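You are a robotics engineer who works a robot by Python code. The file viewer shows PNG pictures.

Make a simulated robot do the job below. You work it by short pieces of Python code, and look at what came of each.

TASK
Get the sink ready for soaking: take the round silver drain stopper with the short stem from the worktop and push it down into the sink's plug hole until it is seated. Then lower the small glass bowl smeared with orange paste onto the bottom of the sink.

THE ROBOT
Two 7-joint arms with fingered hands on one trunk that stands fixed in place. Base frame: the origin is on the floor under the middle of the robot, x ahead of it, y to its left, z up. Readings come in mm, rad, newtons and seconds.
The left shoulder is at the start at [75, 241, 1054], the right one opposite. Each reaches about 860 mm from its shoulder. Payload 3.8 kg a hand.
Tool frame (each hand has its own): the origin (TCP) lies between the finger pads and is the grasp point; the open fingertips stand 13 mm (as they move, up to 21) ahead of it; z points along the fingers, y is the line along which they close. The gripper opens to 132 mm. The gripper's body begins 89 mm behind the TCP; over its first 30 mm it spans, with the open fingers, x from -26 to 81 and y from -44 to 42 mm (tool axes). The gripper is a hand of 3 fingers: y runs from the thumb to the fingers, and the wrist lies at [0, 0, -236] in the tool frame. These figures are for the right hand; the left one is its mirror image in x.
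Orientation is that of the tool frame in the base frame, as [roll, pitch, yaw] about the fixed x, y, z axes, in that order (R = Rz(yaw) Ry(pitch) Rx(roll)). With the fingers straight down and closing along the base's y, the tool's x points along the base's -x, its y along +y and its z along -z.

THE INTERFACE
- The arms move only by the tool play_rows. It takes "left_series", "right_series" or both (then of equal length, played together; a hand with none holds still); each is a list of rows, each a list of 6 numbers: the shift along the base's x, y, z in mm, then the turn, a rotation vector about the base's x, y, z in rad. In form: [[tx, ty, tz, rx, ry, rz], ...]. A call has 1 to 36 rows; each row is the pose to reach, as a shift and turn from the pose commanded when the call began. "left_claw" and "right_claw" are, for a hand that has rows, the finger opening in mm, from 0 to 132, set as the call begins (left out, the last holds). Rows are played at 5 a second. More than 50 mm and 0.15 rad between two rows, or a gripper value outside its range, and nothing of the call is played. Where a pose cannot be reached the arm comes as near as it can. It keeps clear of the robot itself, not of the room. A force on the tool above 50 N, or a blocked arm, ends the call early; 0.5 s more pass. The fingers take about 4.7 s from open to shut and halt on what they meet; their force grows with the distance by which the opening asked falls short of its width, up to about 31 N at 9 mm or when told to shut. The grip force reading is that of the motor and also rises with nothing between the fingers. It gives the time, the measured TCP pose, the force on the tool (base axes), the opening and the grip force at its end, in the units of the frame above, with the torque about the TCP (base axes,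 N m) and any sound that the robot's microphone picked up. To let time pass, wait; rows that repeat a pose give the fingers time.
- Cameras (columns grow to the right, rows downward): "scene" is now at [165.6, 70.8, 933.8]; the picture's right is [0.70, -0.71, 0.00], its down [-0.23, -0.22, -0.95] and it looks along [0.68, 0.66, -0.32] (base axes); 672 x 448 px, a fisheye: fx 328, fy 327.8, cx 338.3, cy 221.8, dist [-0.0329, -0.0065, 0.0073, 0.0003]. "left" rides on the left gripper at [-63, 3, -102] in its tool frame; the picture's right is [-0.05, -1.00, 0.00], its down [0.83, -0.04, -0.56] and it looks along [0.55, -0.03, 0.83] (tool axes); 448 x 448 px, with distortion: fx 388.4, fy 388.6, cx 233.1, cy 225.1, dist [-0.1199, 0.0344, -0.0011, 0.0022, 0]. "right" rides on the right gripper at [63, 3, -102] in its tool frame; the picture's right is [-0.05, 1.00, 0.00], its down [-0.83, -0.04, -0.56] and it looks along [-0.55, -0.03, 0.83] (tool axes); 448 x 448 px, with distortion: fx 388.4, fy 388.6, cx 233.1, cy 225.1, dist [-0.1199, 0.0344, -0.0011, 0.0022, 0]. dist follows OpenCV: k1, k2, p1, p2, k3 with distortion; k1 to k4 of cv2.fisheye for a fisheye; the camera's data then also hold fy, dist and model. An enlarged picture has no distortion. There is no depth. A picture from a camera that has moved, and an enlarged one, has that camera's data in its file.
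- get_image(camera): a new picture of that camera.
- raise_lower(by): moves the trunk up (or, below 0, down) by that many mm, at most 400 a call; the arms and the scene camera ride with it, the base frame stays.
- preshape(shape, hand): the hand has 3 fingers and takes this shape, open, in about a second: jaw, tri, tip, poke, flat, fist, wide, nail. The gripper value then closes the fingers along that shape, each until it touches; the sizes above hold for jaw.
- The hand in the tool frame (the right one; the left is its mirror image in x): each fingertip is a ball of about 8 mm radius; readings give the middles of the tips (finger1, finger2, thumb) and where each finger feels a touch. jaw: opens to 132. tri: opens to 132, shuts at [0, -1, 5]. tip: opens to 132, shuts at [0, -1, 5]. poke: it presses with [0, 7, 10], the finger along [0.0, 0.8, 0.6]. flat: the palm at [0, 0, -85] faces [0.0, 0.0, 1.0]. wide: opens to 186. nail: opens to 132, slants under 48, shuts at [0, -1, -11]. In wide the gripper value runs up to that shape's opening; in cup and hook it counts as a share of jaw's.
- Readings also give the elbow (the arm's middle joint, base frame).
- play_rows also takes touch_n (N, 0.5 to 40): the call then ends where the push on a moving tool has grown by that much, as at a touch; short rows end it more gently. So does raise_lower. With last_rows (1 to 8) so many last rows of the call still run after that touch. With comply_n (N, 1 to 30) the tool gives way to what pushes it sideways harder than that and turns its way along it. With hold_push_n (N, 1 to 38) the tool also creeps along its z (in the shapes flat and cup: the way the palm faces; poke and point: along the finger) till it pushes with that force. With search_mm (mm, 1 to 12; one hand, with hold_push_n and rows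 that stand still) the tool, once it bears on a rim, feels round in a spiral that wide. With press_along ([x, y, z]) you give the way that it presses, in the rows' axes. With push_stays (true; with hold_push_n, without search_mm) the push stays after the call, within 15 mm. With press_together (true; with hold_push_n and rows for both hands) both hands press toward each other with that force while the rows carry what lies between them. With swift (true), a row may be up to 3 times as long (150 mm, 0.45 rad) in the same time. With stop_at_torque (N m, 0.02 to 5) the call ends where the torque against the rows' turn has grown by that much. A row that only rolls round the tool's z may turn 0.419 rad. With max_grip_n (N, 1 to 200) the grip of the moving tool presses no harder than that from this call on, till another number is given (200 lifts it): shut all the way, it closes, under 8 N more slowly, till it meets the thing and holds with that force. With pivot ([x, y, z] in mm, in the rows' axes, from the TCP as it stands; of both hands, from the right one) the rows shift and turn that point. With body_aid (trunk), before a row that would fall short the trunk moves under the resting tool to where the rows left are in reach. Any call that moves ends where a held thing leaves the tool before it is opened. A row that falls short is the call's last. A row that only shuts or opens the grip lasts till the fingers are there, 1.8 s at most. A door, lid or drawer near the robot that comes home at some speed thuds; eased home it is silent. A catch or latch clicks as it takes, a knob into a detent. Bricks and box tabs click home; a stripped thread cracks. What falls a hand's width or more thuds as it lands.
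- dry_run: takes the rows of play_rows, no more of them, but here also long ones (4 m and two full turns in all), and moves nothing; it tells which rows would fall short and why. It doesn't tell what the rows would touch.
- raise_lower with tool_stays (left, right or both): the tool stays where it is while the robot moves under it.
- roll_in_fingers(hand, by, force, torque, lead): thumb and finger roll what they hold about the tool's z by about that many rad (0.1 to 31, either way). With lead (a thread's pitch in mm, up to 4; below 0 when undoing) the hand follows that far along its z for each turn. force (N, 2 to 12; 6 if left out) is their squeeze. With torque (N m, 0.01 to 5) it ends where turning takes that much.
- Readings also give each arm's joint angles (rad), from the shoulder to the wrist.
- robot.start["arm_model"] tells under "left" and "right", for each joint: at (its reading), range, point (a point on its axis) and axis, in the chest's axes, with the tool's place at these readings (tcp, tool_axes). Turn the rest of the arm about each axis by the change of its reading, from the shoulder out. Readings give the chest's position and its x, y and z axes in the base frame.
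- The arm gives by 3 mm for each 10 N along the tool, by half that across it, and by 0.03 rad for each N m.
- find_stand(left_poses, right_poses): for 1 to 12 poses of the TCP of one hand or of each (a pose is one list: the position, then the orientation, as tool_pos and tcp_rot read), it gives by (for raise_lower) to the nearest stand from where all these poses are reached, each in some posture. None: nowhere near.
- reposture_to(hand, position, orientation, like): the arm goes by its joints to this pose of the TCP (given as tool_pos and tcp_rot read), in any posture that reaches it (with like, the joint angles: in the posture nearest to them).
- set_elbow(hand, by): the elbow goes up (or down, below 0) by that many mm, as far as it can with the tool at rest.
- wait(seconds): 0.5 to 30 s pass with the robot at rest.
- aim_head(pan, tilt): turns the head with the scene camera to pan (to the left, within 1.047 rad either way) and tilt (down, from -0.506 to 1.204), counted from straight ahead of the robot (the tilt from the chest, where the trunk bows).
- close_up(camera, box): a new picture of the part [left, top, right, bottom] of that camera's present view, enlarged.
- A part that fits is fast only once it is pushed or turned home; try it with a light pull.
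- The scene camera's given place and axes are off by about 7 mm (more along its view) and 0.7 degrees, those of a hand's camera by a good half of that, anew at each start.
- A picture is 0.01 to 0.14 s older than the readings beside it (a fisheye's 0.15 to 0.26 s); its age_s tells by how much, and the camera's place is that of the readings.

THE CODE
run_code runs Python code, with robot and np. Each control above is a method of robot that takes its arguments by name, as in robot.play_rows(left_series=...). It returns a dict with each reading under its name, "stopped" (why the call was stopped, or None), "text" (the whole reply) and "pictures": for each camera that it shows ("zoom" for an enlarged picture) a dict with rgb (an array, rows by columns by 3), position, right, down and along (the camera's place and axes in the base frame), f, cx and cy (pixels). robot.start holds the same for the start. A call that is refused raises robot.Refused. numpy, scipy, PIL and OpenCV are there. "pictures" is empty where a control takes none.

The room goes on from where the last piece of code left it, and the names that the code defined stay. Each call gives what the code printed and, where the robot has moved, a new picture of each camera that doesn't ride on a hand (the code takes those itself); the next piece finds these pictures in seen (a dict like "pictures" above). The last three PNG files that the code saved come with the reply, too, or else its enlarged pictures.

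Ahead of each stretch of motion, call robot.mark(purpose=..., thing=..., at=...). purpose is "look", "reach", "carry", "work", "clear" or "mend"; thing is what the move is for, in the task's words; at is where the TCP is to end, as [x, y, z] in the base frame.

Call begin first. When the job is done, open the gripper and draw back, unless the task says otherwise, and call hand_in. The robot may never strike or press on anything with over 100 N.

Request:
begin()

```text
The code runs in /workdir/runs/start0.
clock: 0.0
left_tool_pos: [362.8, 415.9, 1176.3]
left_tcp_rot: [-3.141, -0.001, -3.14]
left_contact_force: [0.0, 0.5, 0.3]
left_ft_torque: [-0.02, 0.0, 0.0]
left_gripper_width: 132.0
left_grip_force: 0.1
left_shape: jaw
left_fingertips: [[-11.7, 74.8, 5.6], [12.0, 73.8, 5.5], [-0.1, -74.6, 4.3]]
left_joint angles: [0.724, 2.33, 0.215, 1.511, -0.813, 1.984, -1.262]
left_elbow: [104.4, 474.7, 1275.7]
right_tool_pos: [302.2, 34.2, 1161.6]
right_tcp_rot: [3.14, -0.001, 3.141]
right_contact_force: [0.5, -0.6, -0.7]
right_ft_torque: [-0.01, -0.02, 0.0]
right_gripper_width: 131.7
right_grip_force: 0.0
right_shape: jaw
right_fingertips: [[11.8, 74.6, 4.4], [-12.3, 73.9, 5.0], [0.2, -75.0, 3.8]]
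right_joint angles: [2.541, 0.6, -0.866, 1.648, -0.948, 2.011, -2.822]
right_elbow: [362.6, -220.8, 1254.5]
trunk travel left (down, up): [-366.0, 116.0]
chest position: [43.1, 0.1, 1064.1]
chest axes: [[0.8857, 0.0, -0.4642], [0.0, 1.0, 0.0], [0.4642, 0.0, 0.8857]]
head pan, tilt: [0.777, 0.321]
at 0 s; pictures: scene
```

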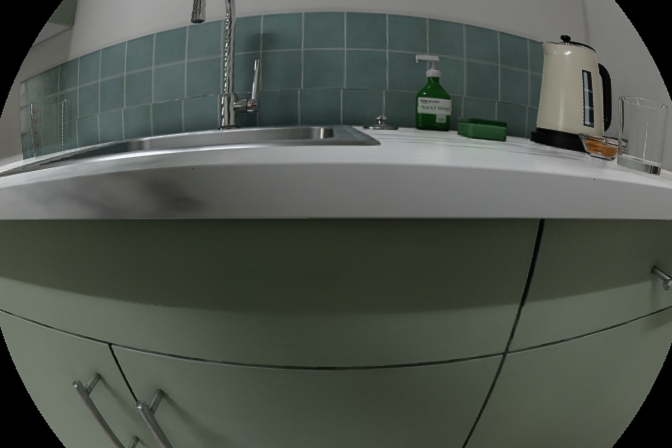

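```python
from PIL import Image
import json
print(robot.start.keys())
print(robot.start['arm_model'])
for c in ['left','right']:
    r=robot.get_image(camera=c)
    p=r['pictures'][c]
    print({k:v for k,v in p.items() if k!='rgb'})
    Image.fromarray(p['rgb']).resize((896,896),Image.LANCZOS).save(f'{c}.png')
print({k:v for k,v in robot.start['pictures']['scene'].items() if k!='rgb'})
```

```text
dict_keys(['stopped', 'text', 'clock', 'left_tool_pos', 'left_tcp_rot', 'left_contact_force', 'left_ft_torque', 'left_gripper_width', 'left_grip_force', 'left_shape', 'left_fingertips', 'left_joint angles', 'left_elbow', 'right_tool_pos', 'right_tcp_rot', 'right_contact_force', 'right_ft_torque', 'right_gripper_width', 'right_grip_force', 'right_shape', 'right_fingertips', 'right_joint angles', 'right_elbow', 'trunk travel left (down, up)', 'chest position', 'chest axes', 'head pan, tilt', 'pictures', 'arm_model'])
{'left': {'at': [0.72379, 2.33001, 0.2152, 1.51111, -0.81385, 1.98374, -1.26222], 'range': [[-1.15192, 2.96706], [-0.40143, 2.56563], [-2.56563, 2.56563], [0.03491, 2.51327], [-2.86234, 2.86234], [-2.00713, 2.00713], [-3.00197, 3.00197]], 'point': [[20.0, 173.9, 0.0], [33.5, 241.4, 4.9], [5.1, 314.7, 61.2], [-43.2, 476.3, 214.1], [2.9, 472.7, 302.4], [121.6, 416.4, 456.3], [147.2, 416.4, 407.6]], 'axis': [[0.0, -0.9553, -0.2955], [0.7493, -0.1957, 0.6327], [0.2935, -0.7583, -0.5821], [0.74, 0.5657, -0.3638], [-0.5866, 0.2782, -0.7606], [0.269, 0.9528, 0.1411], [-0.4643, -0.0001, 0.8857]], 'slides': [False, False, False, False, False, False, False], 'tcp': [231.4, 416.5, 247.0], 'tool_axes': [[-0.8857, 0.0, -0.4643], [0.0, 1.0, 0.0001], [0.4643, 0.0001, -0.8857]]}, 'right': {'at': [2.5412, 0.60022, -0.86551, 1.64846, -0.94754, 2.00992, -2.8229], 'range': [[-1.15192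, 2.96706], [-0.40143, 2.56563], [-2.56563, 2.56563], [0.03491, 2.51327], [-2.86234, 2.86234], [-2.00713, 2.00713], [-3.00197, 3.00197]], 'point': [[20.0, -173.9, 0.0], [31.5, -231.9, 35.6], [83.7, -236.7, 116.8], [193.5, -222.6, 315.7], [165.8, -140.2, 364.7], [75.1, 33.7, 414.6], [100.6, 33.8, 365.9]], 'axis': [[0.0, -0.9553, 0.2955], [0.8251, -0.167, -0.5398], [0.5397, -0.0497, 0.8404], [-0.7366, -0.5112, 0.4429], [-0.4482, 0.8593, 0.2464], [-0.8412, -0.3122, -0.4415], [0.4643, 0.0013, -0.8857]], 'slides': [False, False, False, False, False, False, False], 'tcp': [184.8, 34.0, 205.2], 'tool_axes': [[-0.8857, 0.0012, -0.4643], [0.0004, 1.0, 0.0017], [0.4643, 0.0013, -0.8857]]}}
{'position': array([ 426.3,  419.1, 1277.6]), 'right': array([ 5.280e-02, -9.987e-01,  2.000e-04]), 'down': array([-0.8305, -0.0437,  0.5554]), 'along': array([-0.5546, -0.0295, -0.8316]), 'f': 388.4, 'cx': 233.1, 'cy': 225.1, 'fy': 388.6, 'dist': array([-0.1199,  0.0344, -0.0011,  0.0022,  0.    ]), 'model': 'radial', 'age_s': 0.037}
{'position': array([ 240. ,   37.7, 1263.4]), 'right': array([5.320e-02, 9.986e-01, 7.000e-04]), 'down': array([ 0.8307, -0.0447,  0.5549]), 'along': array([ 0.5542, -0.029 , -0.8319]), 'f': 388.4, 'cx': 233.1, 'cy': 225.1, 'fy': 388.6, 'dist': array([-0.1199,  0.0344, -0.0011,  0.0022,  0.    ]), 'model': 'radial', 'age_s': 0.024}
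{'position': array([165.6,  70.8, 933.8]), 'right': array([ 0.7007, -0.7135,  0.    ]), 'down': array([-0.2257, -0.2216, -0.9487]), 'along': array([ 0.6769,  0.6647, -0.3163]), 'f': 328.0, 'cx': 338.3, 'cy': 221.8, 'fy': 327.8, 'dist': array([-0.0329, -0.0065,  0.0073,  0.0003]), 'model': 'fisheye', 'age_s': 0.199}
at 0 s; pictures: left.png, right.png
```

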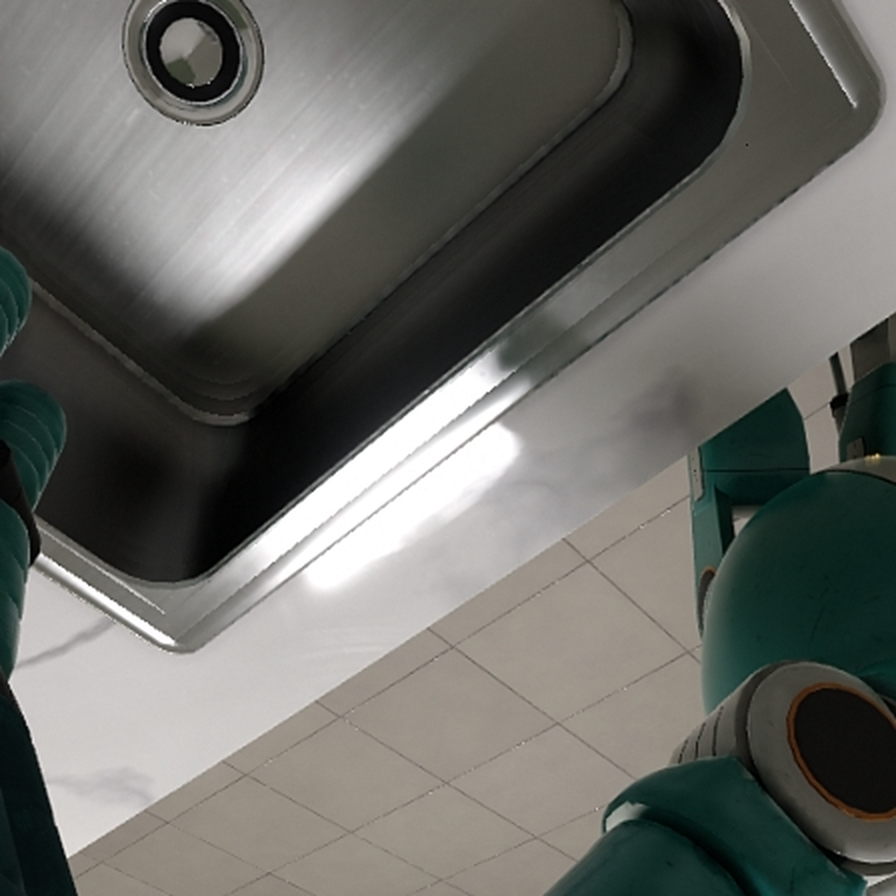

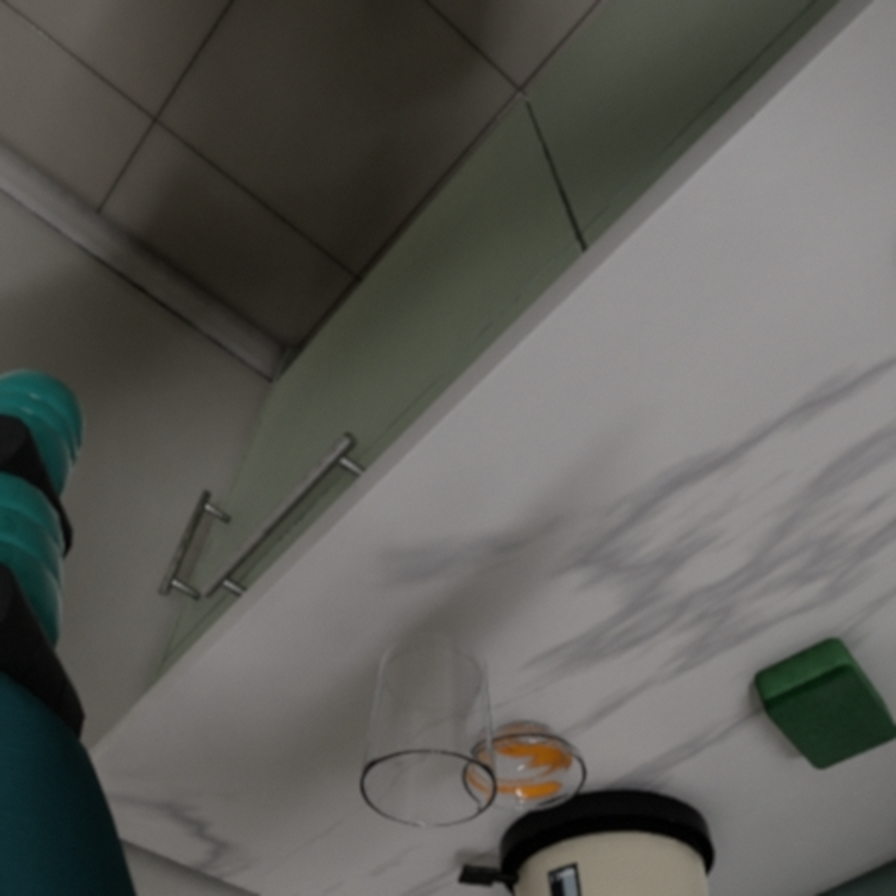

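```python
import cv2
from scipy.spatial.transform import Rotation as Rot
np.set_printoptions(precision=3,suppress=True,linewidth=150)
def ray(p,u,v):
    K=np.array([[p['f'],0,p['cx']],[0,p.get('fy',p['f']),p['cy']],[0,0,1.]])
    pt=np.array([[[u,v]]],float)
    m=p.get('model')
    if m=='fisheye': n=cv2.fisheye.undistortPoints(pt,K,np.array(p['dist'],float))[0,0]
    elif 'dist' in p and p['dist'] is not None: n=cv2.undistortPointsIter(pt,K,np.array(p['dist'],float),None,None,(3,100,1e-9))[0,0]
    else: n=np.array([(u-p['cx'])/K[0,0],(v-p['cy'])/K[1,1]])
    d=n[0]*np.array(p['right'])+n[1]*np.array(p['down'])+np.array(p['along'])
    return np.array(p['position'],float),d/np.linalg.norm(d)
def onz(p,u,v,z):
    o,d=ray(p,u,v); return o+d*(z-o[2])/d[2]
def proj(p,X):
    X=np.atleast_2d(X).astype(float)-np.array(p['position'])
    c=np.stack([X@np.array(p['right']),X@np.array(p['down']),X@np.array(p['along'])],1)
    K=np.array([[p['f'],0,p['cx']],[0,p.get('fy',p['f']),p['cy']],[0,0,1.]])
    if p.get('model')=='fisheye': return cv2.fisheye.projectPoints(c[None],np.zeros(3),np.zeros(3),K,np.array(p['dist'],float))[0][0]
    d=np.array(p['dist'],float) if p.get('dist') is not None else np.zeros(5)
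    return cv2.projectPoints(c,np.zeros(3),np.zeros(3),K,d)[0][:,0]
def tri(*rays):
    A=np.zeros((3,3));b=np.zeros(3)
    for o,d in rays:
        M=np.eye(3)-np.outer(d,d);A+=M;b+=M@o
    X=np.linalg.solve(A,b)
    return X,[np.linalg.norm(np.cross(X-o,d)) for o,d in rays]
def save(p,name,s=1):
    im=Image.fromarray(p['rgb'])
    if s!=1: im=im.resize((int(im.width*s),int(im.height*s)),Image.LANCZOS)
    im.save(name)
def zoom(cam,box,name):
    r=robot.close_up(camera=cam,box=box);p=r['pictures']['zoom'];save(p,name);return p
S0=robot.start['pictures']['scene']
L0=robot.get_image(camera='left')['pictures']['left']
R0=robot.get_image(camera='right')['pictures']['right']
z1=zoom('scene',[340,95,430,155],'z1.png')
z2=zoom('scene',[552,90,672,190],'z2.png')
z3=zoom('left',[50,0,140,90],'z3.png')
for z in (z1,z2,z3): print({k:v for k,v in z.items() if k!='rgb'},z['rgb'].shape)
```

```text
{'position': array([165.6,  70.8, 933.8]), 'right': array([ 0.701, -0.714,  0.   ]), 'down': array([-0.226, -0.222, -0.949]), 'along': array([ 0.677,  0.665, -0.316]), 'f': 2238.2, 'cx': -12.1, 'cy': 1040.8, 'age_s': 0.199} (672, 672, 3)
{'position': array([165.6,  70.8, 933.8]), 'right': array([ 0.701, -0.714,  0.   ]), 'down': array([-0.226, -0.222, -0.949]), 'along': array([ 0.677,  0.665, -0.316]), 'f': 331.4, 'cx': -38.8, 'cy': 710.5, 'age_s': 0.199} (672, 672, 3)
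{'position': array([ 426.3,  419.1, 1277.6]), 'right': array([ 0.053, -0.999,  0.   ]), 'down': array([-0.831, -0.044,  0.555]), 'along': array([-0.555, -0.029, -0.832]), 'f': 1706.5, 'cx': 864.1, 'cy': 1053.8, 'age_s': 0.037} (448, 448, 3)
at 0 s; pictures: z1.png, z2.png, z3.png
```

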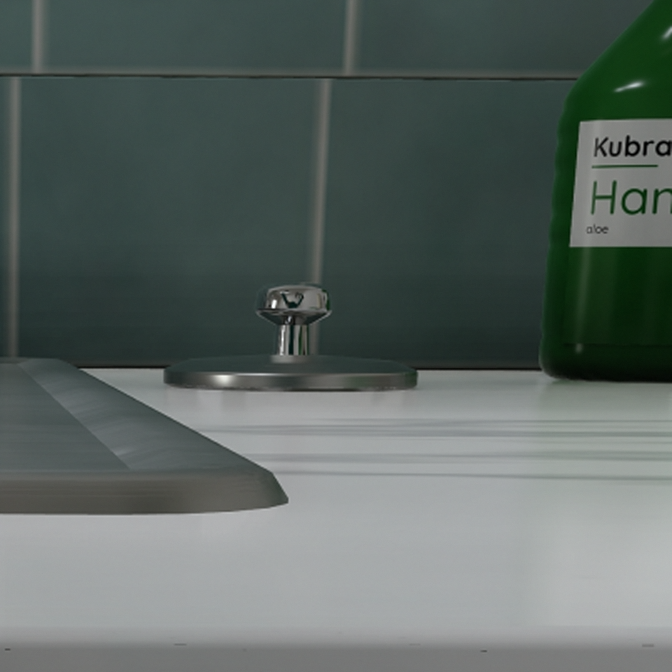

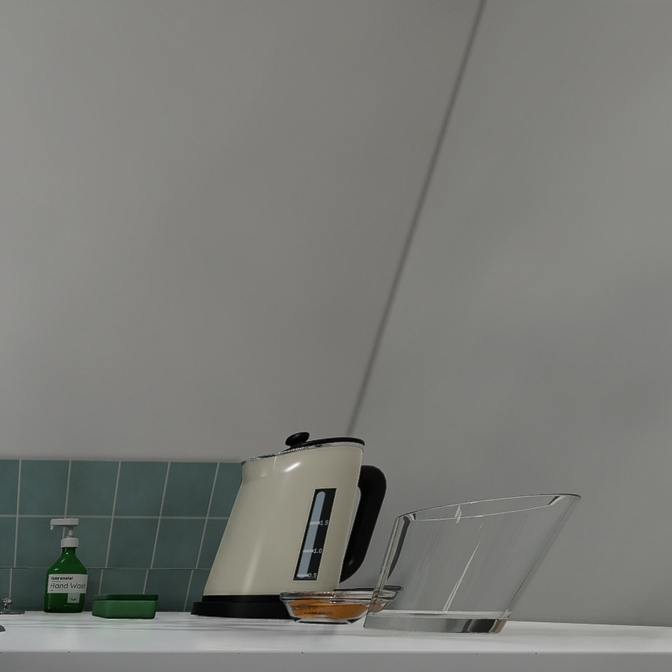

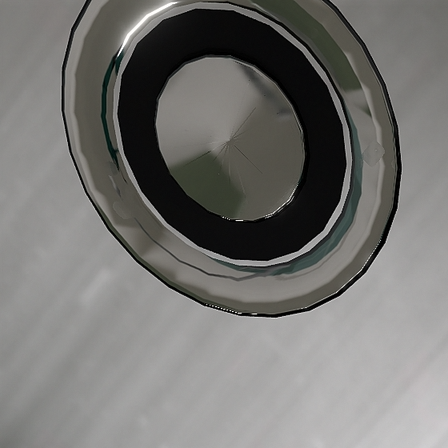

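```python
zb=zoom('right',[170,300,320,448],'zb.png')
zs=zoom('scene',[575,125,625,170],'zs.png')
print({k:v for k,v in zs.items() if k!='rgb'})
print('bowl',tri(ray(R0,263,385),ray(S0,602,140)))
print('sink corner',tri(ray(L0,441,55),ray(z1,288,503)))
print('sponge',tri(ray(R0,415,355),ray(S0,483,122)))
save(S0,'s0.png',2)
```

```text
{'position': array([165.6,  70.8, 933.8]), 'right': array([ 0.701, -0.714,  0.   ]), 'down': array([-0.226, -0.222, -0.949]), 'along': array([ 0.677,  0.665, -0.316]), 'f': 1636.7, 'cx': -1499.2, 'cy': 866.7, 'age_s': 0.199}
bowl (array([732.294,  52.26 , 938.649]), [np.float64(1.9057510270599036), np.float64(1.9057510270599434)])
sink corner (array([377.355, 228.483, 911.765]), [np.float64(1.7006497617659917), np.float64(1.7006497617660754)])
sponge (array([682.448, 257.17 , 938.301]), [np.float64(4.380176371061105), np.float64(4.380176371061158)])
at 0 s; pictures: zb.png, zs.png, s0.png
```

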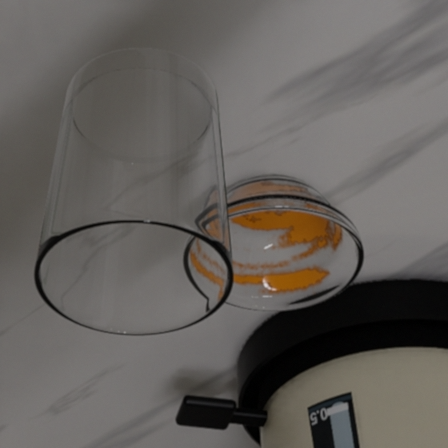

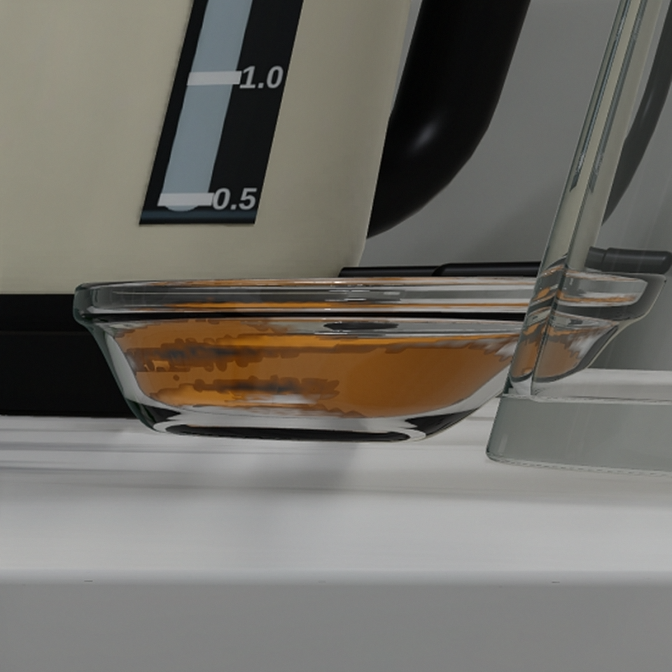

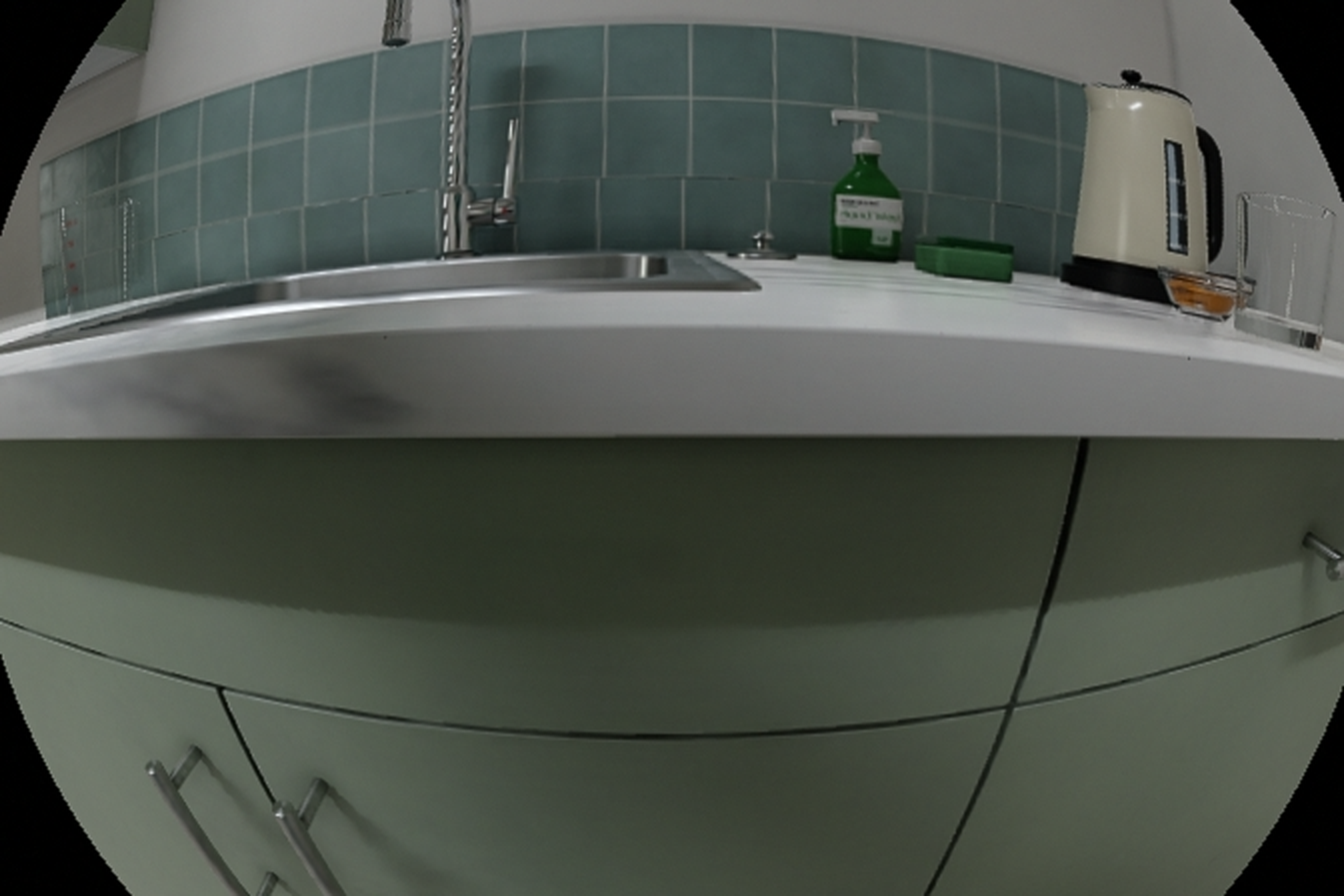

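```python
def ortho(ps,z,xr=(-100,1000),yr=(-200,900),s=1.0,name='o.png',grid=100):
    xs=np.arange(xr[1],xr[0],-1/s);ys=np.arange(yr[1],yr[0],-1/s)
    X,Y=np.meshgrid(xs,ys,indexing='ij')
    P=np.stack([X.ravel(),Y.ravel(),np.full(X.size,z)],1)
    out=np.zeros(X.shape+(3,),np.uint8)
    for p in ps:
        uv=proj(p,P).astype(np.float32)
        d=(P-p['position']);cs=d@p['along']/np.linalg.norm(d,axis=1)
        h,w=p['rgb'].shape[:2]
        ok=(cs>(0.3 if p.get('model')!='radial' else 0.7))&(uv[:,0]>=0)&(uv[:,0]<w-1)&(uv[:,1]>=0)&(uv[:,1]<h-1)
        im=cv2.remap(p['rgb'],uv[:,0].reshape(X.shape),uv[:,1].reshape(X.shape),cv2.INTER_CUBIC)
        out[ok.reshape(X.shape)]=im[ok.reshape(X.shape)]
    for x in range(int(np.ceil(xr[0]/grid)*grid),int(xr[1])+1,grid):
        r=int((xr[1]-x)*s);cv2.line(out,(0,r),(out.shape[1],r),(255,255,0),1);cv2.putText(out,str(x),(2,r-2),0,0.45,(255,80,80),1)
    for y in range(int(np.ceil(yr[0]/grid)*grid),int(yr[1])+1,grid):
        c=int((yr[1]-y)*s);cv2.line(out,(c,0),(c,out.shape[0]),(255,255,0),1);cv2.putText(out,str(y),(c+2,12),0,0.45,(80,255,255),1)
    Image.fromarray(out).save(name)
ortho([L0,R0],910)
print('stopper',onz(z1,290,388,910),onz(z1,290,388,912),ray(z1,290,388))
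for z in (760,740,720): print('hole',onz(z3,232,135,z))
print(ray(S0,198,22),ray(S0,228,127))
```

```text
stopper [668.837 451.262 910.   ] [626.548 419.291 912.   ] (array([165.6,  70.8, 933.8]), array([ 0.797,  0.603, -0.038]))
hole [368.161 585.706 760.   ]
hole [365.914 592.144 740.   ]
hole [363.668 598.581 720.   ]
(array([165.6,  70.8, 933.8]), array([0.341, 0.889, 0.305])) (array([165.6,  70.8, 933.8]), array([ 0.445,  0.896, -0.018]))
at 0 s; pictures: o.png
```

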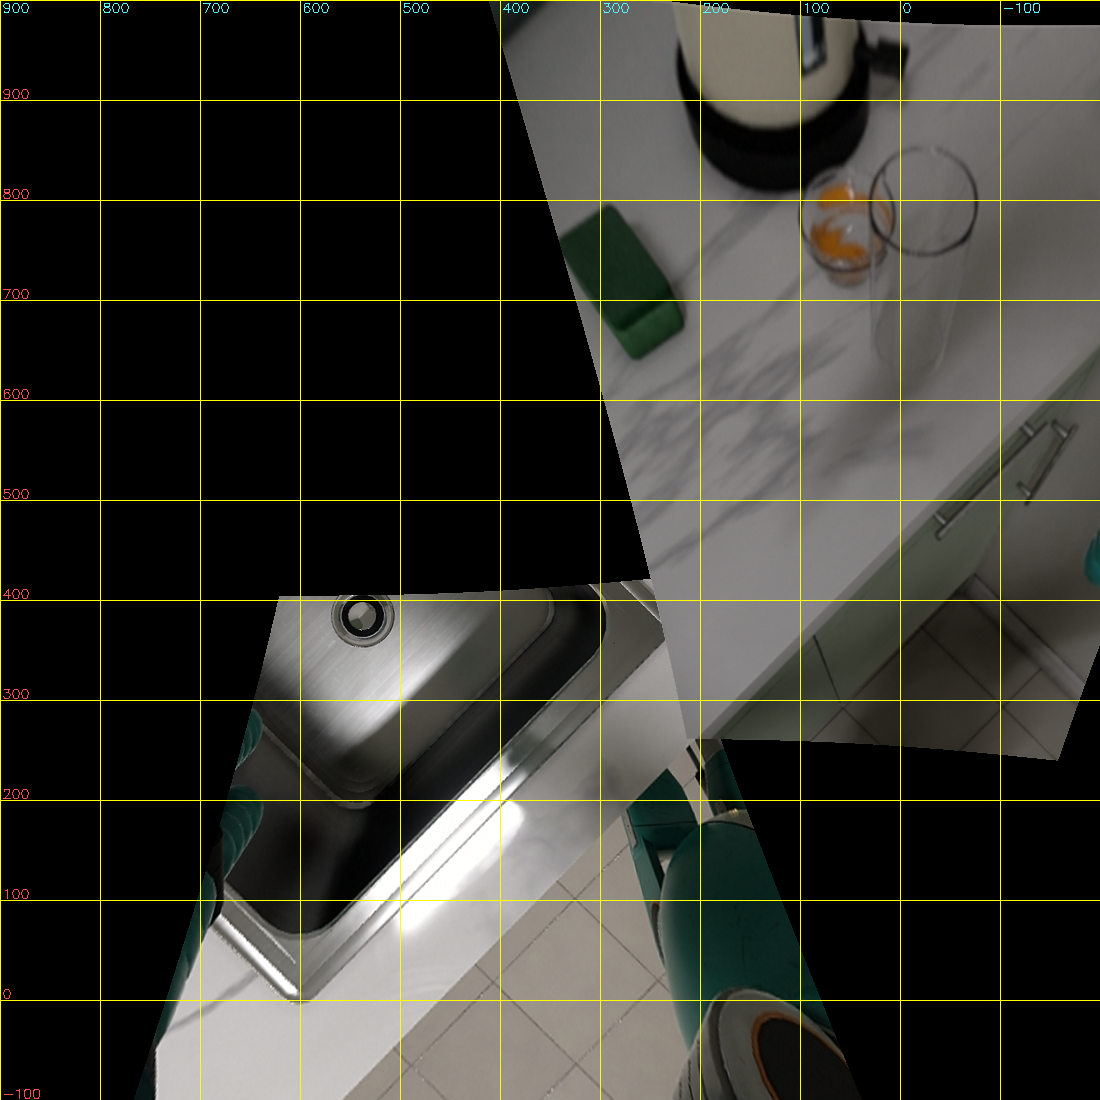

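```python
Rdown=np.diag([-1.,1,-1])
def ori(yaw,tilt=0,tdir=None):
    # yaw: turn about base z (deg); tilt: fingers lean toward azimuth tdir
    if tdir is None: tdir=yaw
    a=np.radians(tdir); ax=np.array([np.sin(a),-np.cos(a),0])
    return Rot.from_rotvec(ax*np.radians(tilt)).as_matrix()@Rot.from_euler('z',yaw,degrees=True).as_matrix()@Rdown
def pose(p,R): return [float(v) for v in p]+[float(v) for v in Rot.from_matrix(R).as_euler('xyz')]
print(ori(0,30))
for name,p,R in [('stop',[650,437,932],ori(0)),('stop10',[650,437,932],ori(20,10)),('hole',[366,590,760],ori(45)),('bowl',[735,55,935],ori(0)),('bowl20',[735,55,935],ori(-20,20)),('bowl30',[735,55,935],ori(-20,30)),('bowl40',[735,55,935],ori(-45,40))]:
    r=robot.find_stand(left_poses=[pose(p,R)])
    print(name,r['text'])
print(robot.start['text'])
```

```text
[[-0.866  0.     0.5  ]
 [ 0.     1.     0.   ]
 [-0.5    0.    -0.866]]
stop by: None
stop10 by: 0.0
hole by: 0.0
bowl by: None
bowl20 by: None
bowl30 by: 0.0
bowl40 by: 0.0
clock: 0.0
left_tool_pos: [362.8, 415.9, 1176.3]
left_tcp_rot: [-3.141, -0.001, -3.14]
left_contact_force: [0.0, 0.5, 0.3]
left_ft_torque: [-0.02, 0.0, 0.0]
left_gripper_width: 132.0
left_grip_force: 0.1
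left_shape: jaw
left_fingertips: [[-11.7, 74.8, 5.6], [12.0, 73.8, 5.5], [-0.1, -74.6, 4.3]]
left_joint angles: [0.724, 2.33, 0.215, 1.511, -0.813, 1.984, -1.262]
left_elbow: [104.4, 474.7, 1275.7]
right_tool_pos: [302.2, 34.2, 1161.6]
right_tcp_rot: [3.14, -0.001, 3.141]
right_contact_force: [0.5, -0.6, -0.7]
right_ft_torque: [-0.01, -0.02, 0.0]
right_gripper_width: 131.7
right_grip_force: 0.0
right_shape: jaw
right_fingertips: [[11.8, 74.6, 4.4], [-12.3, 73.9, 5.0], [0.2, -75.0, 3.8]]
right_joint angles: [2.541, 0.6, -0.866, 1.648, -0.948, 2.011, -2.822]
right_elbow: [362.6, -220.8, 1254.5]
trunk travel left (down, up): [-366.0, 116.0]
chest position: [43.1, 0.1, 1064.1]
chest axes: [[0.8857, 0.0, -0.4642], [0.0, 1.0, 0.0], [0.4642, 0.0, 0.8857]]
head pan, tilt: [0.777, 0.321]
at 0 s; pictures: scene
```

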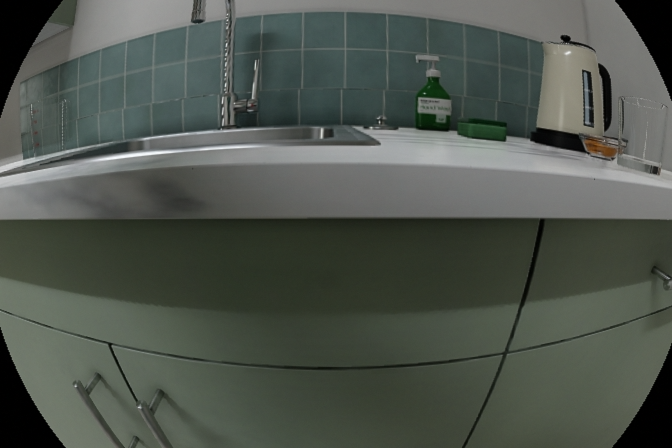

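```python
robot.mark(purpose='look',thing='tap above the sink',at=[362.8,415.9,1176.3])
r=robot.aim_head(pan=0.70,tilt=-0.15)
print(r['text'])
S1=robot.get_image(camera='scene')['pictures']['scene']
print({k:v for k,v in S1.items() if k!='rgb'})
save(S1,'s1.png',2)
```

```text
clock: 1.2
left_tool_pos: [362.8, 415.9, 1176.3]
left_tcp_rot: [-3.141, -0.001, -3.14]
left_contact_force: [-0.3, -1.1, -0.7]
left_ft_torque: [0.02, -0.01, 0.02]
left_gripper_width: 132.0
left_grip_force: 0.1
left_shape: jaw
left_fingertips: [[-11.7, 74.8, 5.6], [12.0, 73.8, 5.5], [-0.1, -74.6, 4.3]]
left_joint angles: [0.724, 2.33, 0.215, 1.511, -0.813, 1.984, -1.262]
left_elbow: [104.4, 474.7, 1275.7]
right_tool_pos: [302.2, 34.2, 1161.6]
right_tcp_rot: [3.14, -0.001, 3.141]
right_contact_force: [-0.6, 0.6, 0.1]
right_ft_torque: [-0.01, 0.01, -0.01]
right_gripper_width: 131.7
right_grip_force: 0.1
right_shape: jaw
right_fingertips: [[11.8, 74.6, 4.4], [-12.3, 73.9, 5.0], [0.2, -75.0, 3.8]]
right_joint angles: [2.541, 0.6, -0.866, 1.648, -0.948, 2.011, -2.822]
right_elbow: [362.6, -220.8, 1254.5]
trunk travel left (down, up): [-366.0, 116.0]
chest position: [43.1, 0.1, 1064.1]
chest axes: [[0.8857, 0.0, -0.4642], [0.0, 1.0, 0.0], [0.4642, 0.0, 0.8857]]
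head pan, tilt: [0.702, 0.002]
cut short: leg 1
{'position': array([168.6,  63.3, 966. ]), 'right': array([ 0.645, -0.764,  0.   ]), 'down': array([-0.001, -0.001, -1.   ]), 'along': array([ 0.764,  0.645, -0.002]), 'f': 328.0, 'cx': 338.3, 'cy': 221.8, 'fy': 327.8, 'dist': array([-0.033, -0.006,  0.007,  0.   ]), 'model': 'fisheye', 'age_s': 0.173}
at 1 s; pictures: scene, s1.png
```

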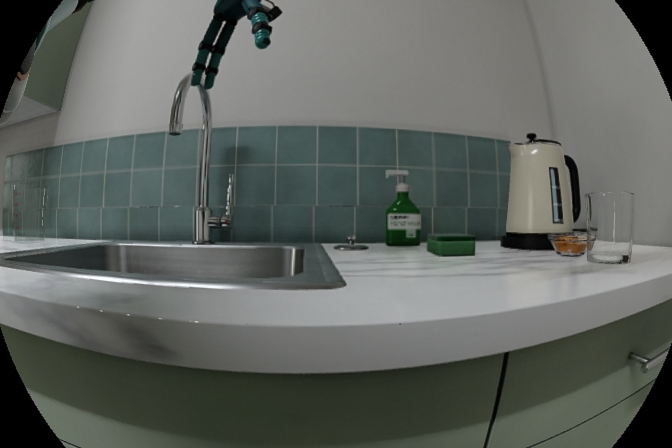

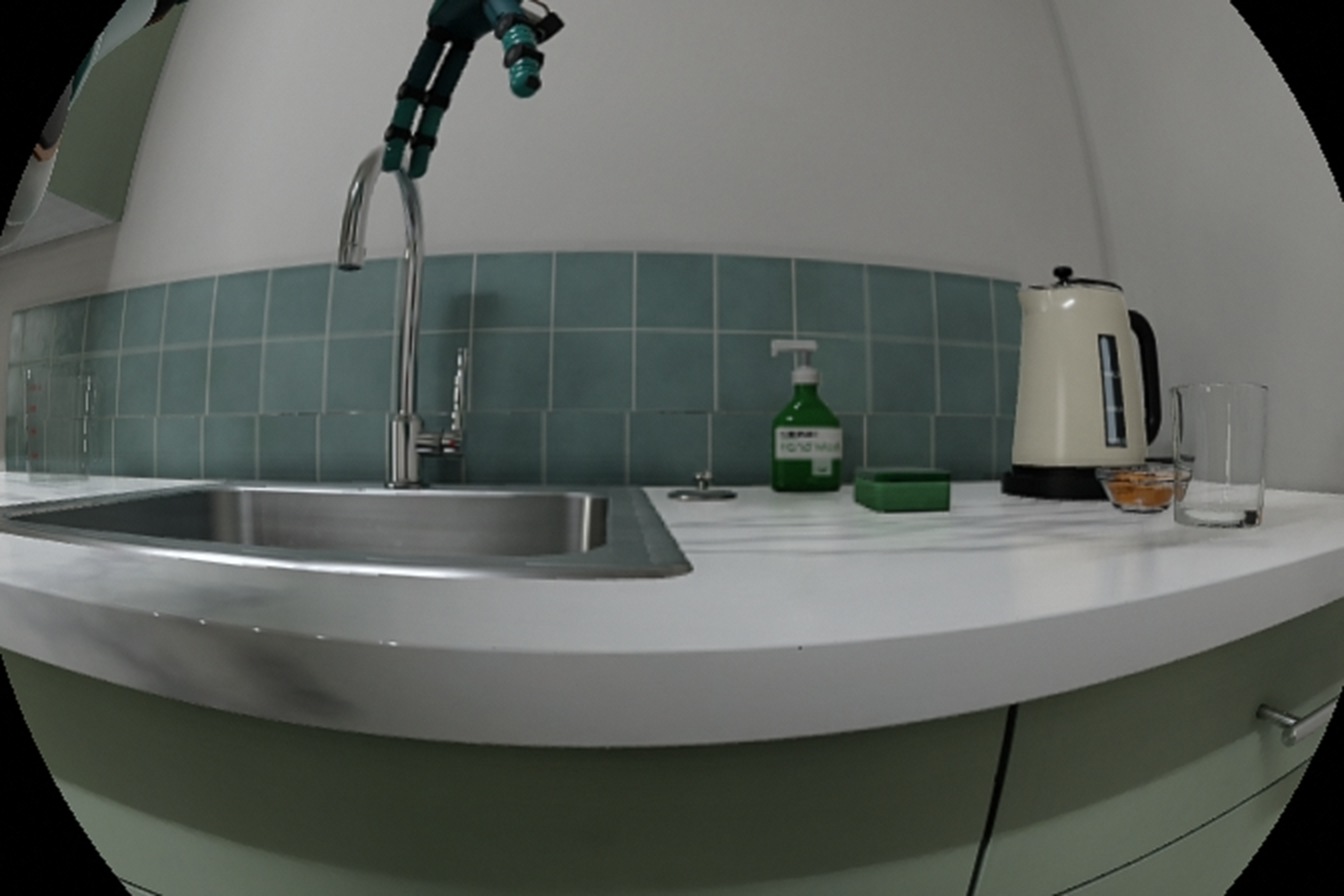

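```python
za=zoom('scene',[323,215,379,271],'za.png')
zt=zoom('scene',[120,60,320,260],'zt.png')
zc=zoom('scene',[540,185,640,275],'zc.png')
for z in (za,zt,zc): print({k:v for k,v in z.items() if k!='rgb'})
print('sink corner',tri(ray(L0,441,55),ray(z1,288,503),ray(S1,346,285)))
print('stopper',onz(S1,351,249,910),tri(ray(z1,293,300),ray(S1,351,238)))
print('tap base',onz(S1,203,243,916),tri(ray(S0,228,127),ray(S1,203,243)))
print('spout',tri(ray(S0,198,22),ray(S1,175,134)))
print('soap',onz(S1,403,245,910))
print('bowl',tri(ray(R0,263,385),ray(S1,572,235)))
```

```text
{'position': array([168.6,  63.3, 966. ]), 'right': array([ 0.645, -0.764,  0.   ]), 'down': array([-0.001, -0.001, -1.   ]), 'along': array([ 0.764,  0.645, -0.002]), 'f': 2506.8, 'cx': 236.7, 'cy': 171.2, 'age_s': 0.173}
{'position': array([168.6,  63.3, 966. ]), 'right': array([ 0.645, -0.764,  0.   ]), 'down': array([-0.001, -0.001, -1.   ]), 'along': array([ 0.764,  0.645, -0.002]), 'f': 784.6, 'cx': 716.0, 'cy': 546.0, 'age_s': 0.173}
{'position': array([168.6,  63.3, 966. ]), 'right': array([ 0.645, -0.764,  0.   ]), 'down': array([-0.001, -0.001, -1.   ]), 'along': array([ 0.764,  0.645, -0.002]), 'f': 964.8, 'cx': -693.7, 'cy': 297.9, 'age_s': 0.173}
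sink corner (array([377.229, 229.439, 912.655]), [np.float64(2.2076535574202683), np.float64(1.6527409612186446), np.float64(1.5179734133371978)])
stopper [689.472 469.563 910.   ] (array([679.41 , 460.608, 932.682]), [np.float64(0.9563869974050254), np.float64(0.9563869974051226)])
tap base [507.211 757.206 916.   ] (array([471.811, 686.101, 921.237]), [np.float64(0.6380660314633536), np.float64(0.6380660314635382)])
spout (array([ 374.768,  618.534, 1122.024]), [np.float64(0.7798182964374339), np.float64(0.7798182964374574)])
soap [848.917 437.91  910.   ]
bowl (array([723.066,  51.696, 944.731]), [np.float64(2.160518700330144), np.float64(2.160518700330154)])
at 1 s; pictures: za.png, zt.png, zc.png
```

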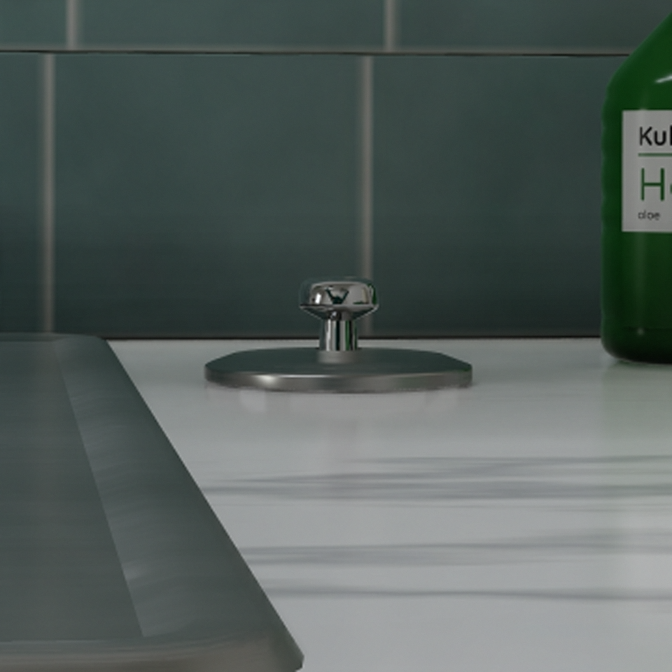

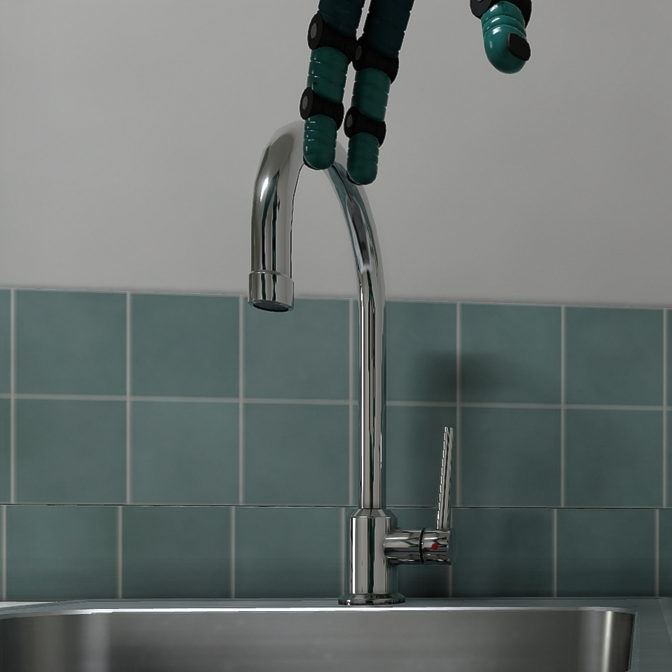

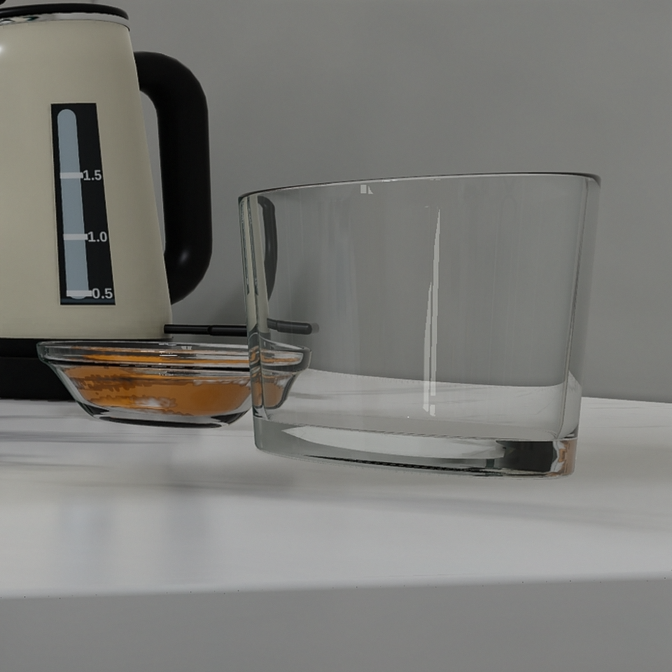

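```python
from scipy.spatial.transform import Slerp
from scipy.interpolate import PchipInterpolator, CubicSpline
last=r
def cur(): return np.array(last['left_tool_pos'],float),Rot.from_euler('xyz',last['left_tcp_rot']).as_matrix()
def mkrows(wps,vmax=35,wmax=0.11,start=None,nmin=3):
    p0,R0_=start if start is not None else cur()
    P=np.array([p0]+[np.array(w[0],float) for w in wps])-p0
    V=np.array([np.zeros(3)]+[Rot.from_matrix(w[1]@R0_.T).as_rotvec() for w in wps])
    seg=np.maximum(np.linalg.norm(np.diff(P,axis=0),axis=1)/vmax,np.linalg.norm(np.diff(V,axis=0),axis=1)/wmax)+1e-6
    t=np.r_[0,np.cumsum(seg)]
    f=PchipInterpolator(t,np.c_[P,V])
    n=int(min(36,max(nmin,np.ceil(t[-1]+2.5))))
    w=np.minimum(1,np.minimum(np.arange(1,n+1),np.arange(n,0,-1))/3.5)
    s=np.cumsum(w)/w.sum()*t[-1]
    return [[round(float(x),4) for x in row] for row in f(s)]
def show(r):
    for l in r['text'].split('\n'):
        if not l.startswith(('right_','chest axes','head pan')): print(l)
def play(rows,**k):
    global last
    last=robot.play_rows(left_series=rows,**k);show(last);return last
def pic(c,name=None,s=2):
    p=robot.get_image(camera=c)['pictures'][c]
    if name: save(p,name,s)
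    return p
AM=robot.start['arm_model']['left']
def fk(q,rd=None):
    rd=rd or last
    C=np.array(rd['chest axes']).T;c0=np.array(rd['chest position'])
    R=np.eye(3);t=np.zeros(3);pts=[]
    for i in range(7):
        p=np.array(AM['point'][i]);a=np.array(AM['axis'][i]);a/=np.linalg.norm(a)
        pts.append(C@(R@p+t)+c0)
        Ri=Rot.from_rotvec(a*(q[i]-AM['at'][i])).as_matrix()
        t=t+R@(p-Ri@p);R=R@Ri
    return np.array(pts),C@(R@np.array(AM['tcp'])+t)+c0,C@R@np.array(AM['tool_axes']).T
print(fk(last['left_joint angles']))
print(tri(ray(z1,294,301),ray(za,339,297)))
Rg=ori(20,14)
knob=np.array([680,461,932.])
hover=knob-Rg[:,2]*110+np.array([-25,-9,0])
rows=mkrows([(hover,Rg),(knob,Rg)])
print(len(rows),robot.dry_run(left_series=rows)['text'])
zl=zoom('scene',[0,170,110,280],'zl.png')
```

```text
(array([[  60.814,  174.   , 1054.816],
       [  75.05 ,  241.499, 1052.89 ],
       [  76.022,  314.802, 1115.936],
       [ 104.199,  476.409, 1273.776],
       [ 186.013,  472.826, 1330.593],
       [ 362.586,  416.56 , 1411.826],
       [ 362.633,  416.518, 1356.808]]), array([ 362.59 ,  416.482, 1175.479]), array([[-1.   ,  0.   , -0.   ],
       [-0.   ,  1.   , -0.001],
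       [ 0.   , -0.001, -1.   ]]))
(array([682.231, 461.765, 932.252]), [np.float64(0.43249525464112065), np.float64(0.432495254641227)])
15 left hand would fall short: row 12, 13, 14, 15 (row 12: joint 2 at its end (1 is at the shoulder); short by 23.0 mm and 0.0 rad; another posture of the arm reaches the last pose; with body_aid the robot looks for a place from which the rows are in reach)
left fingertips at the last pose, as now bent (base frame): [[667.0, 536.0, 930.0], [645.0, 528.0, 924.0], [707.0, 391.0, 928.0]]
at 1 s; pictures: scene, zl.png
```

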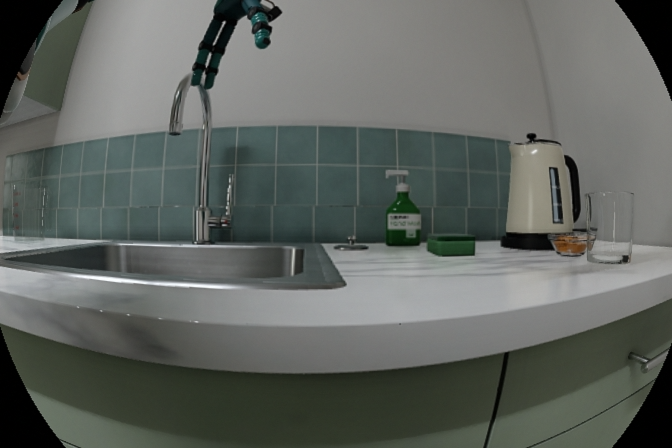

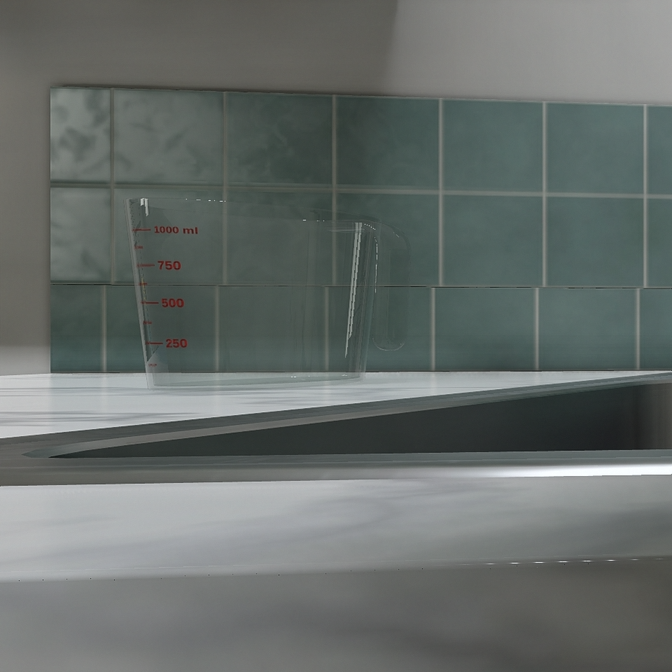

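```python
from scipy.optimize import least_squares
rng=np.array(AM['range'])
def ik(p,R,q0,w=0.02):
    def f(q):
        pts,t,Rt=fk(q)
        return np.r_[(t-p)/10,Rot.from_matrix(Rt@R.T).as_rotvec()*30,(q-q0)*w]
    s=least_squares(f,np.clip(q0,rng[:,0]+.011,rng[:,1]-.011),bounds=(rng[:,0]+.01,rng[:,1]-.01))
    return s.x,np.linalg.norm(s.fun[:6])
q_now=np.array(last['left_joint angles'])
rs=np.random.RandomState(0)
knob=np.array([682,462,932.])
for name,p,R in [('hover',hover,Rg),('knob',knob,Rg),('hole',np.array([366,590,760.]),ori(45,14)),('bowl',np.array([728,52,935.]),ori(-20,32))]:
    sols=[]
    for i in range(14):
        q,e=ik(p,R,rs.uniform(rng[:,0],rng[:,1]))
        if e<0.05: sols.append(q)
    print(name)
    for q in sorted(sols,key=lambda q:q[0]): print('  ',q,fk(q)[0][3])
```

```text
hover
   [-0.565  2.556  1.008  0.833 -1.065  1.469 -1.177] [ 282.244  412.279 1214.56 ]
   [-0.565  2.556  1.008  0.833 -1.065  1.469 -1.177] [ 282.242  412.279 1214.564]
   [-0.565  2.556  1.008  0.833 -1.065  1.469 -1.177] [ 282.236  412.279 1214.572]
   [ 2.049  1.366 -1.083  1.115  1.489 -1.763  2.133] [ 303.98   463.71  1151.513]
   [ 2.076  0.389  1.133  1.116 -1.091 -1.997  1.037] [ 412.57   238.058 1099.921]
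   [ 2.1    0.377  1.178  1.117  2.001  1.97  -2.119] [ 412.055  233.139 1105.816]
   [ 2.227  0.339  1.403  1.119 -1.378 -1.827  0.974] [ 406.573  213.997 1138.526]
   [ 2.278  1.402 -1.491  1.12  -1.462  1.628 -1.009] [ 291.884  461.601 1183.87 ]
   [ 2.824  0.617  2.556  1.105  0.52   1.15  -1.867] [ 327.463  259.904 1297.077]
knob
   [ 1.624  0.821  0.144  0.881  0.34  -1.929  1.705] [ 374.474  380.544 1015.983]
   [ 1.79   1.187 -0.864  0.892  1.285 -1.621  1.999] [ 338.828  441.166 1086.647]
   [ 1.857  0.47   1.036  0.895 -0.759 -1.833  1.238] [ 408.865  280.974 1038.136]
   [ 1.884  0.453  1.103  0.897  2.307  1.807 -1.93 ] [ 410.224  274.677 1043.978]
   [ 2.016  0.408  1.399  0.899 -1.154 -1.675  1.124] [ 413.214  253.428 1075.211]
   [ 2.042  0.403  1.456  0.901  1.928  1.647 -2.029] [ 413.239  250.305 1081.897]
   [ 2.101  1.264 -1.582  0.901 -1.406  1.385 -1.127] [ 329.807  439.817 1142.835]
hole
   [-0.287  1.424  0.588  1.879  1.259 -1.288  2.55 ] [  30.506  564.653 1034.551]
   [-0.209  2.556 -0.579  1.884  0.141  0.173 -1.77 ] [ 230.249  437.45  1249.633]
   [-0.074  2.447 -0.585  1.891  2.477 -0.211  2.093] [ 200.977  462.613 1246.826]
   [ 0.028  1.133  0.607  1.897  1.041 -1.629  2.399] [ 31.979 541.969 933.794]
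   [ 0.059  2.361 -0.618  1.899 -1.033  0.296 -0.749] [ 177.284  481.812 1239.983]
   [ 0.338  0.804  0.751  1.914 -2.451  1.974 -1.039] [ 78.433 482.14  835.056]
   [ 0.364  0.779  0.766  1.914  0.655 -1.997  2.071] [ 84.227 476.158 828.955]
   [ 0.819  2.145 -1.097  1.933 -1.495  0.614 -0.511] [ 111.662  529.058 1197.237]
   [ 0.895  2.137 -1.158  1.935  1.629 -0.634  2.633] [ 108.337  531.159 1193.852]
   [ 1.072  2.125 -1.304  1.939  1.591 -0.674  2.636] [ 101.301  535.306 1186.449]
   [ 1.273  2.118 -1.474  1.942 -1.588  0.716 -0.505] [  94.175  539.128 1178.406]
bowl
   [ 1.676  0.035  0.264  1.201 -0.032 -1.771  1.459] [378.622 144.642 953.173]
   [ 1.696  0.434 -0.37   1.202  0.639 -1.64   1.873] [402.268 247.22  984.239]
   [ 1.734 -0.106  0.518  1.206  2.852  1.745 -1.848] [366.68  105.168 962.238]
   [ 1.773 -0.164  0.641  1.207 -0.402 -1.72   1.222] [361.228  88.553 970.186]
   [ 1.929 -0.297  1.018  1.216  2.439  1.609 -2.1  ] [ 346.06    48.143 1003.297]
   [ 2.287 -0.363  1.712  1.22  -1.132 -1.337  0.833] [ 327.454   13.674 1082.444]
   [ 2.641  0.592 -2.473  1.208  2.454 -0.56   1.897] [ 365.528  225.57  1246.659]
at 1 s; pictures: none, as the robot has not moved
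```

```python
hover=knob-Rg[:,2]*110+np.array([-25,-9,0])
qh,e=ik(hover,Rg,np.array([2.3,1.4,-1.55,1.12,-1.45,1.6,-1.0]))
print(hover,qh,e)
for s in np.linspace(0,1,11):
    pts,t,R=fk(q_now+(qh-q_now)*s)
    print(round(s,1),t,'wrist',pts[5],'elb',pts[3],R[:,2])
```

```text
[ 631.993  443.898 1038.733] [ 2.307  1.396 -1.543  1.105 -1.439  1.611 -1.02 ] 1.1816264377424425e-06
0.0 [ 362.59   416.482 1175.479] wrist [ 362.586  416.56  1411.826] elb [ 104.199  476.409 1273.776] [-0.    -0.001 -1.   ]
0.1 [ 374.46   456.444 1159.325] wrist [ 358.547  475.497 1394.364] elb [  99.27   499.473 1247.382] [ 0.067 -0.081 -0.994]
0.2 [ 390.85   487.764 1135.25 ] wrist [ 363.299  522.86  1367.347] elb [ 103.245  517.891 1219.868] [ 0.116 -0.149 -0.982]
0.3 [ 412.694  508.466 1106.301] wrist [ 377.899  556.134 1335.161] elb [ 115.683  530.878 1193.711] [ 0.147 -0.202 -0.968]
0.4 [ 439.771  517.87  1076.125] wrist [ 401.678  573.952 1302.54 ] elb [ 135.475  537.889 1171.244] [ 0.161 -0.238 -0.958]
0.5 [ 470.904  516.706 1048.358] wrist [ 432.477  576.22  1273.838] elb [ 160.92   538.66  1154.468] [ 0.162 -0.252 -0.954]
0.6 [ 504.401  506.992 1026.185] wrist [ 467.14   564.083 1252.486] elb [ 189.876  533.221 1144.899] [ 0.157 -0.242 -0.957]
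0.7 [ 538.53   491.666 1012.179] wrist [ 502.113  539.738 1240.702] elb [ 219.926  521.89  1143.465] [ 0.154 -0.204 -0.967]
0.8 [ 571.866  474.065 1008.4  ] wrist [ 534.015  506.123 1239.483] elb [ 248.573  505.246 1150.457] [ 0.16  -0.136 -0.978]
0.9 [ 603.345  457.333 1016.655] wrist [ 560.055  466.538 1248.82 ] elb [ 273.42   484.076 1165.537] [ 0.183 -0.039 -0.982]
1.0 [ 631.993  443.898 1038.733] wrist [ 578.223  424.26  1268.042] elb [ 292.331  459.319 1187.792] [ 0.227  0.083 -0.97 ]
at 1 s; pictures: none, as the robot has not moved
```

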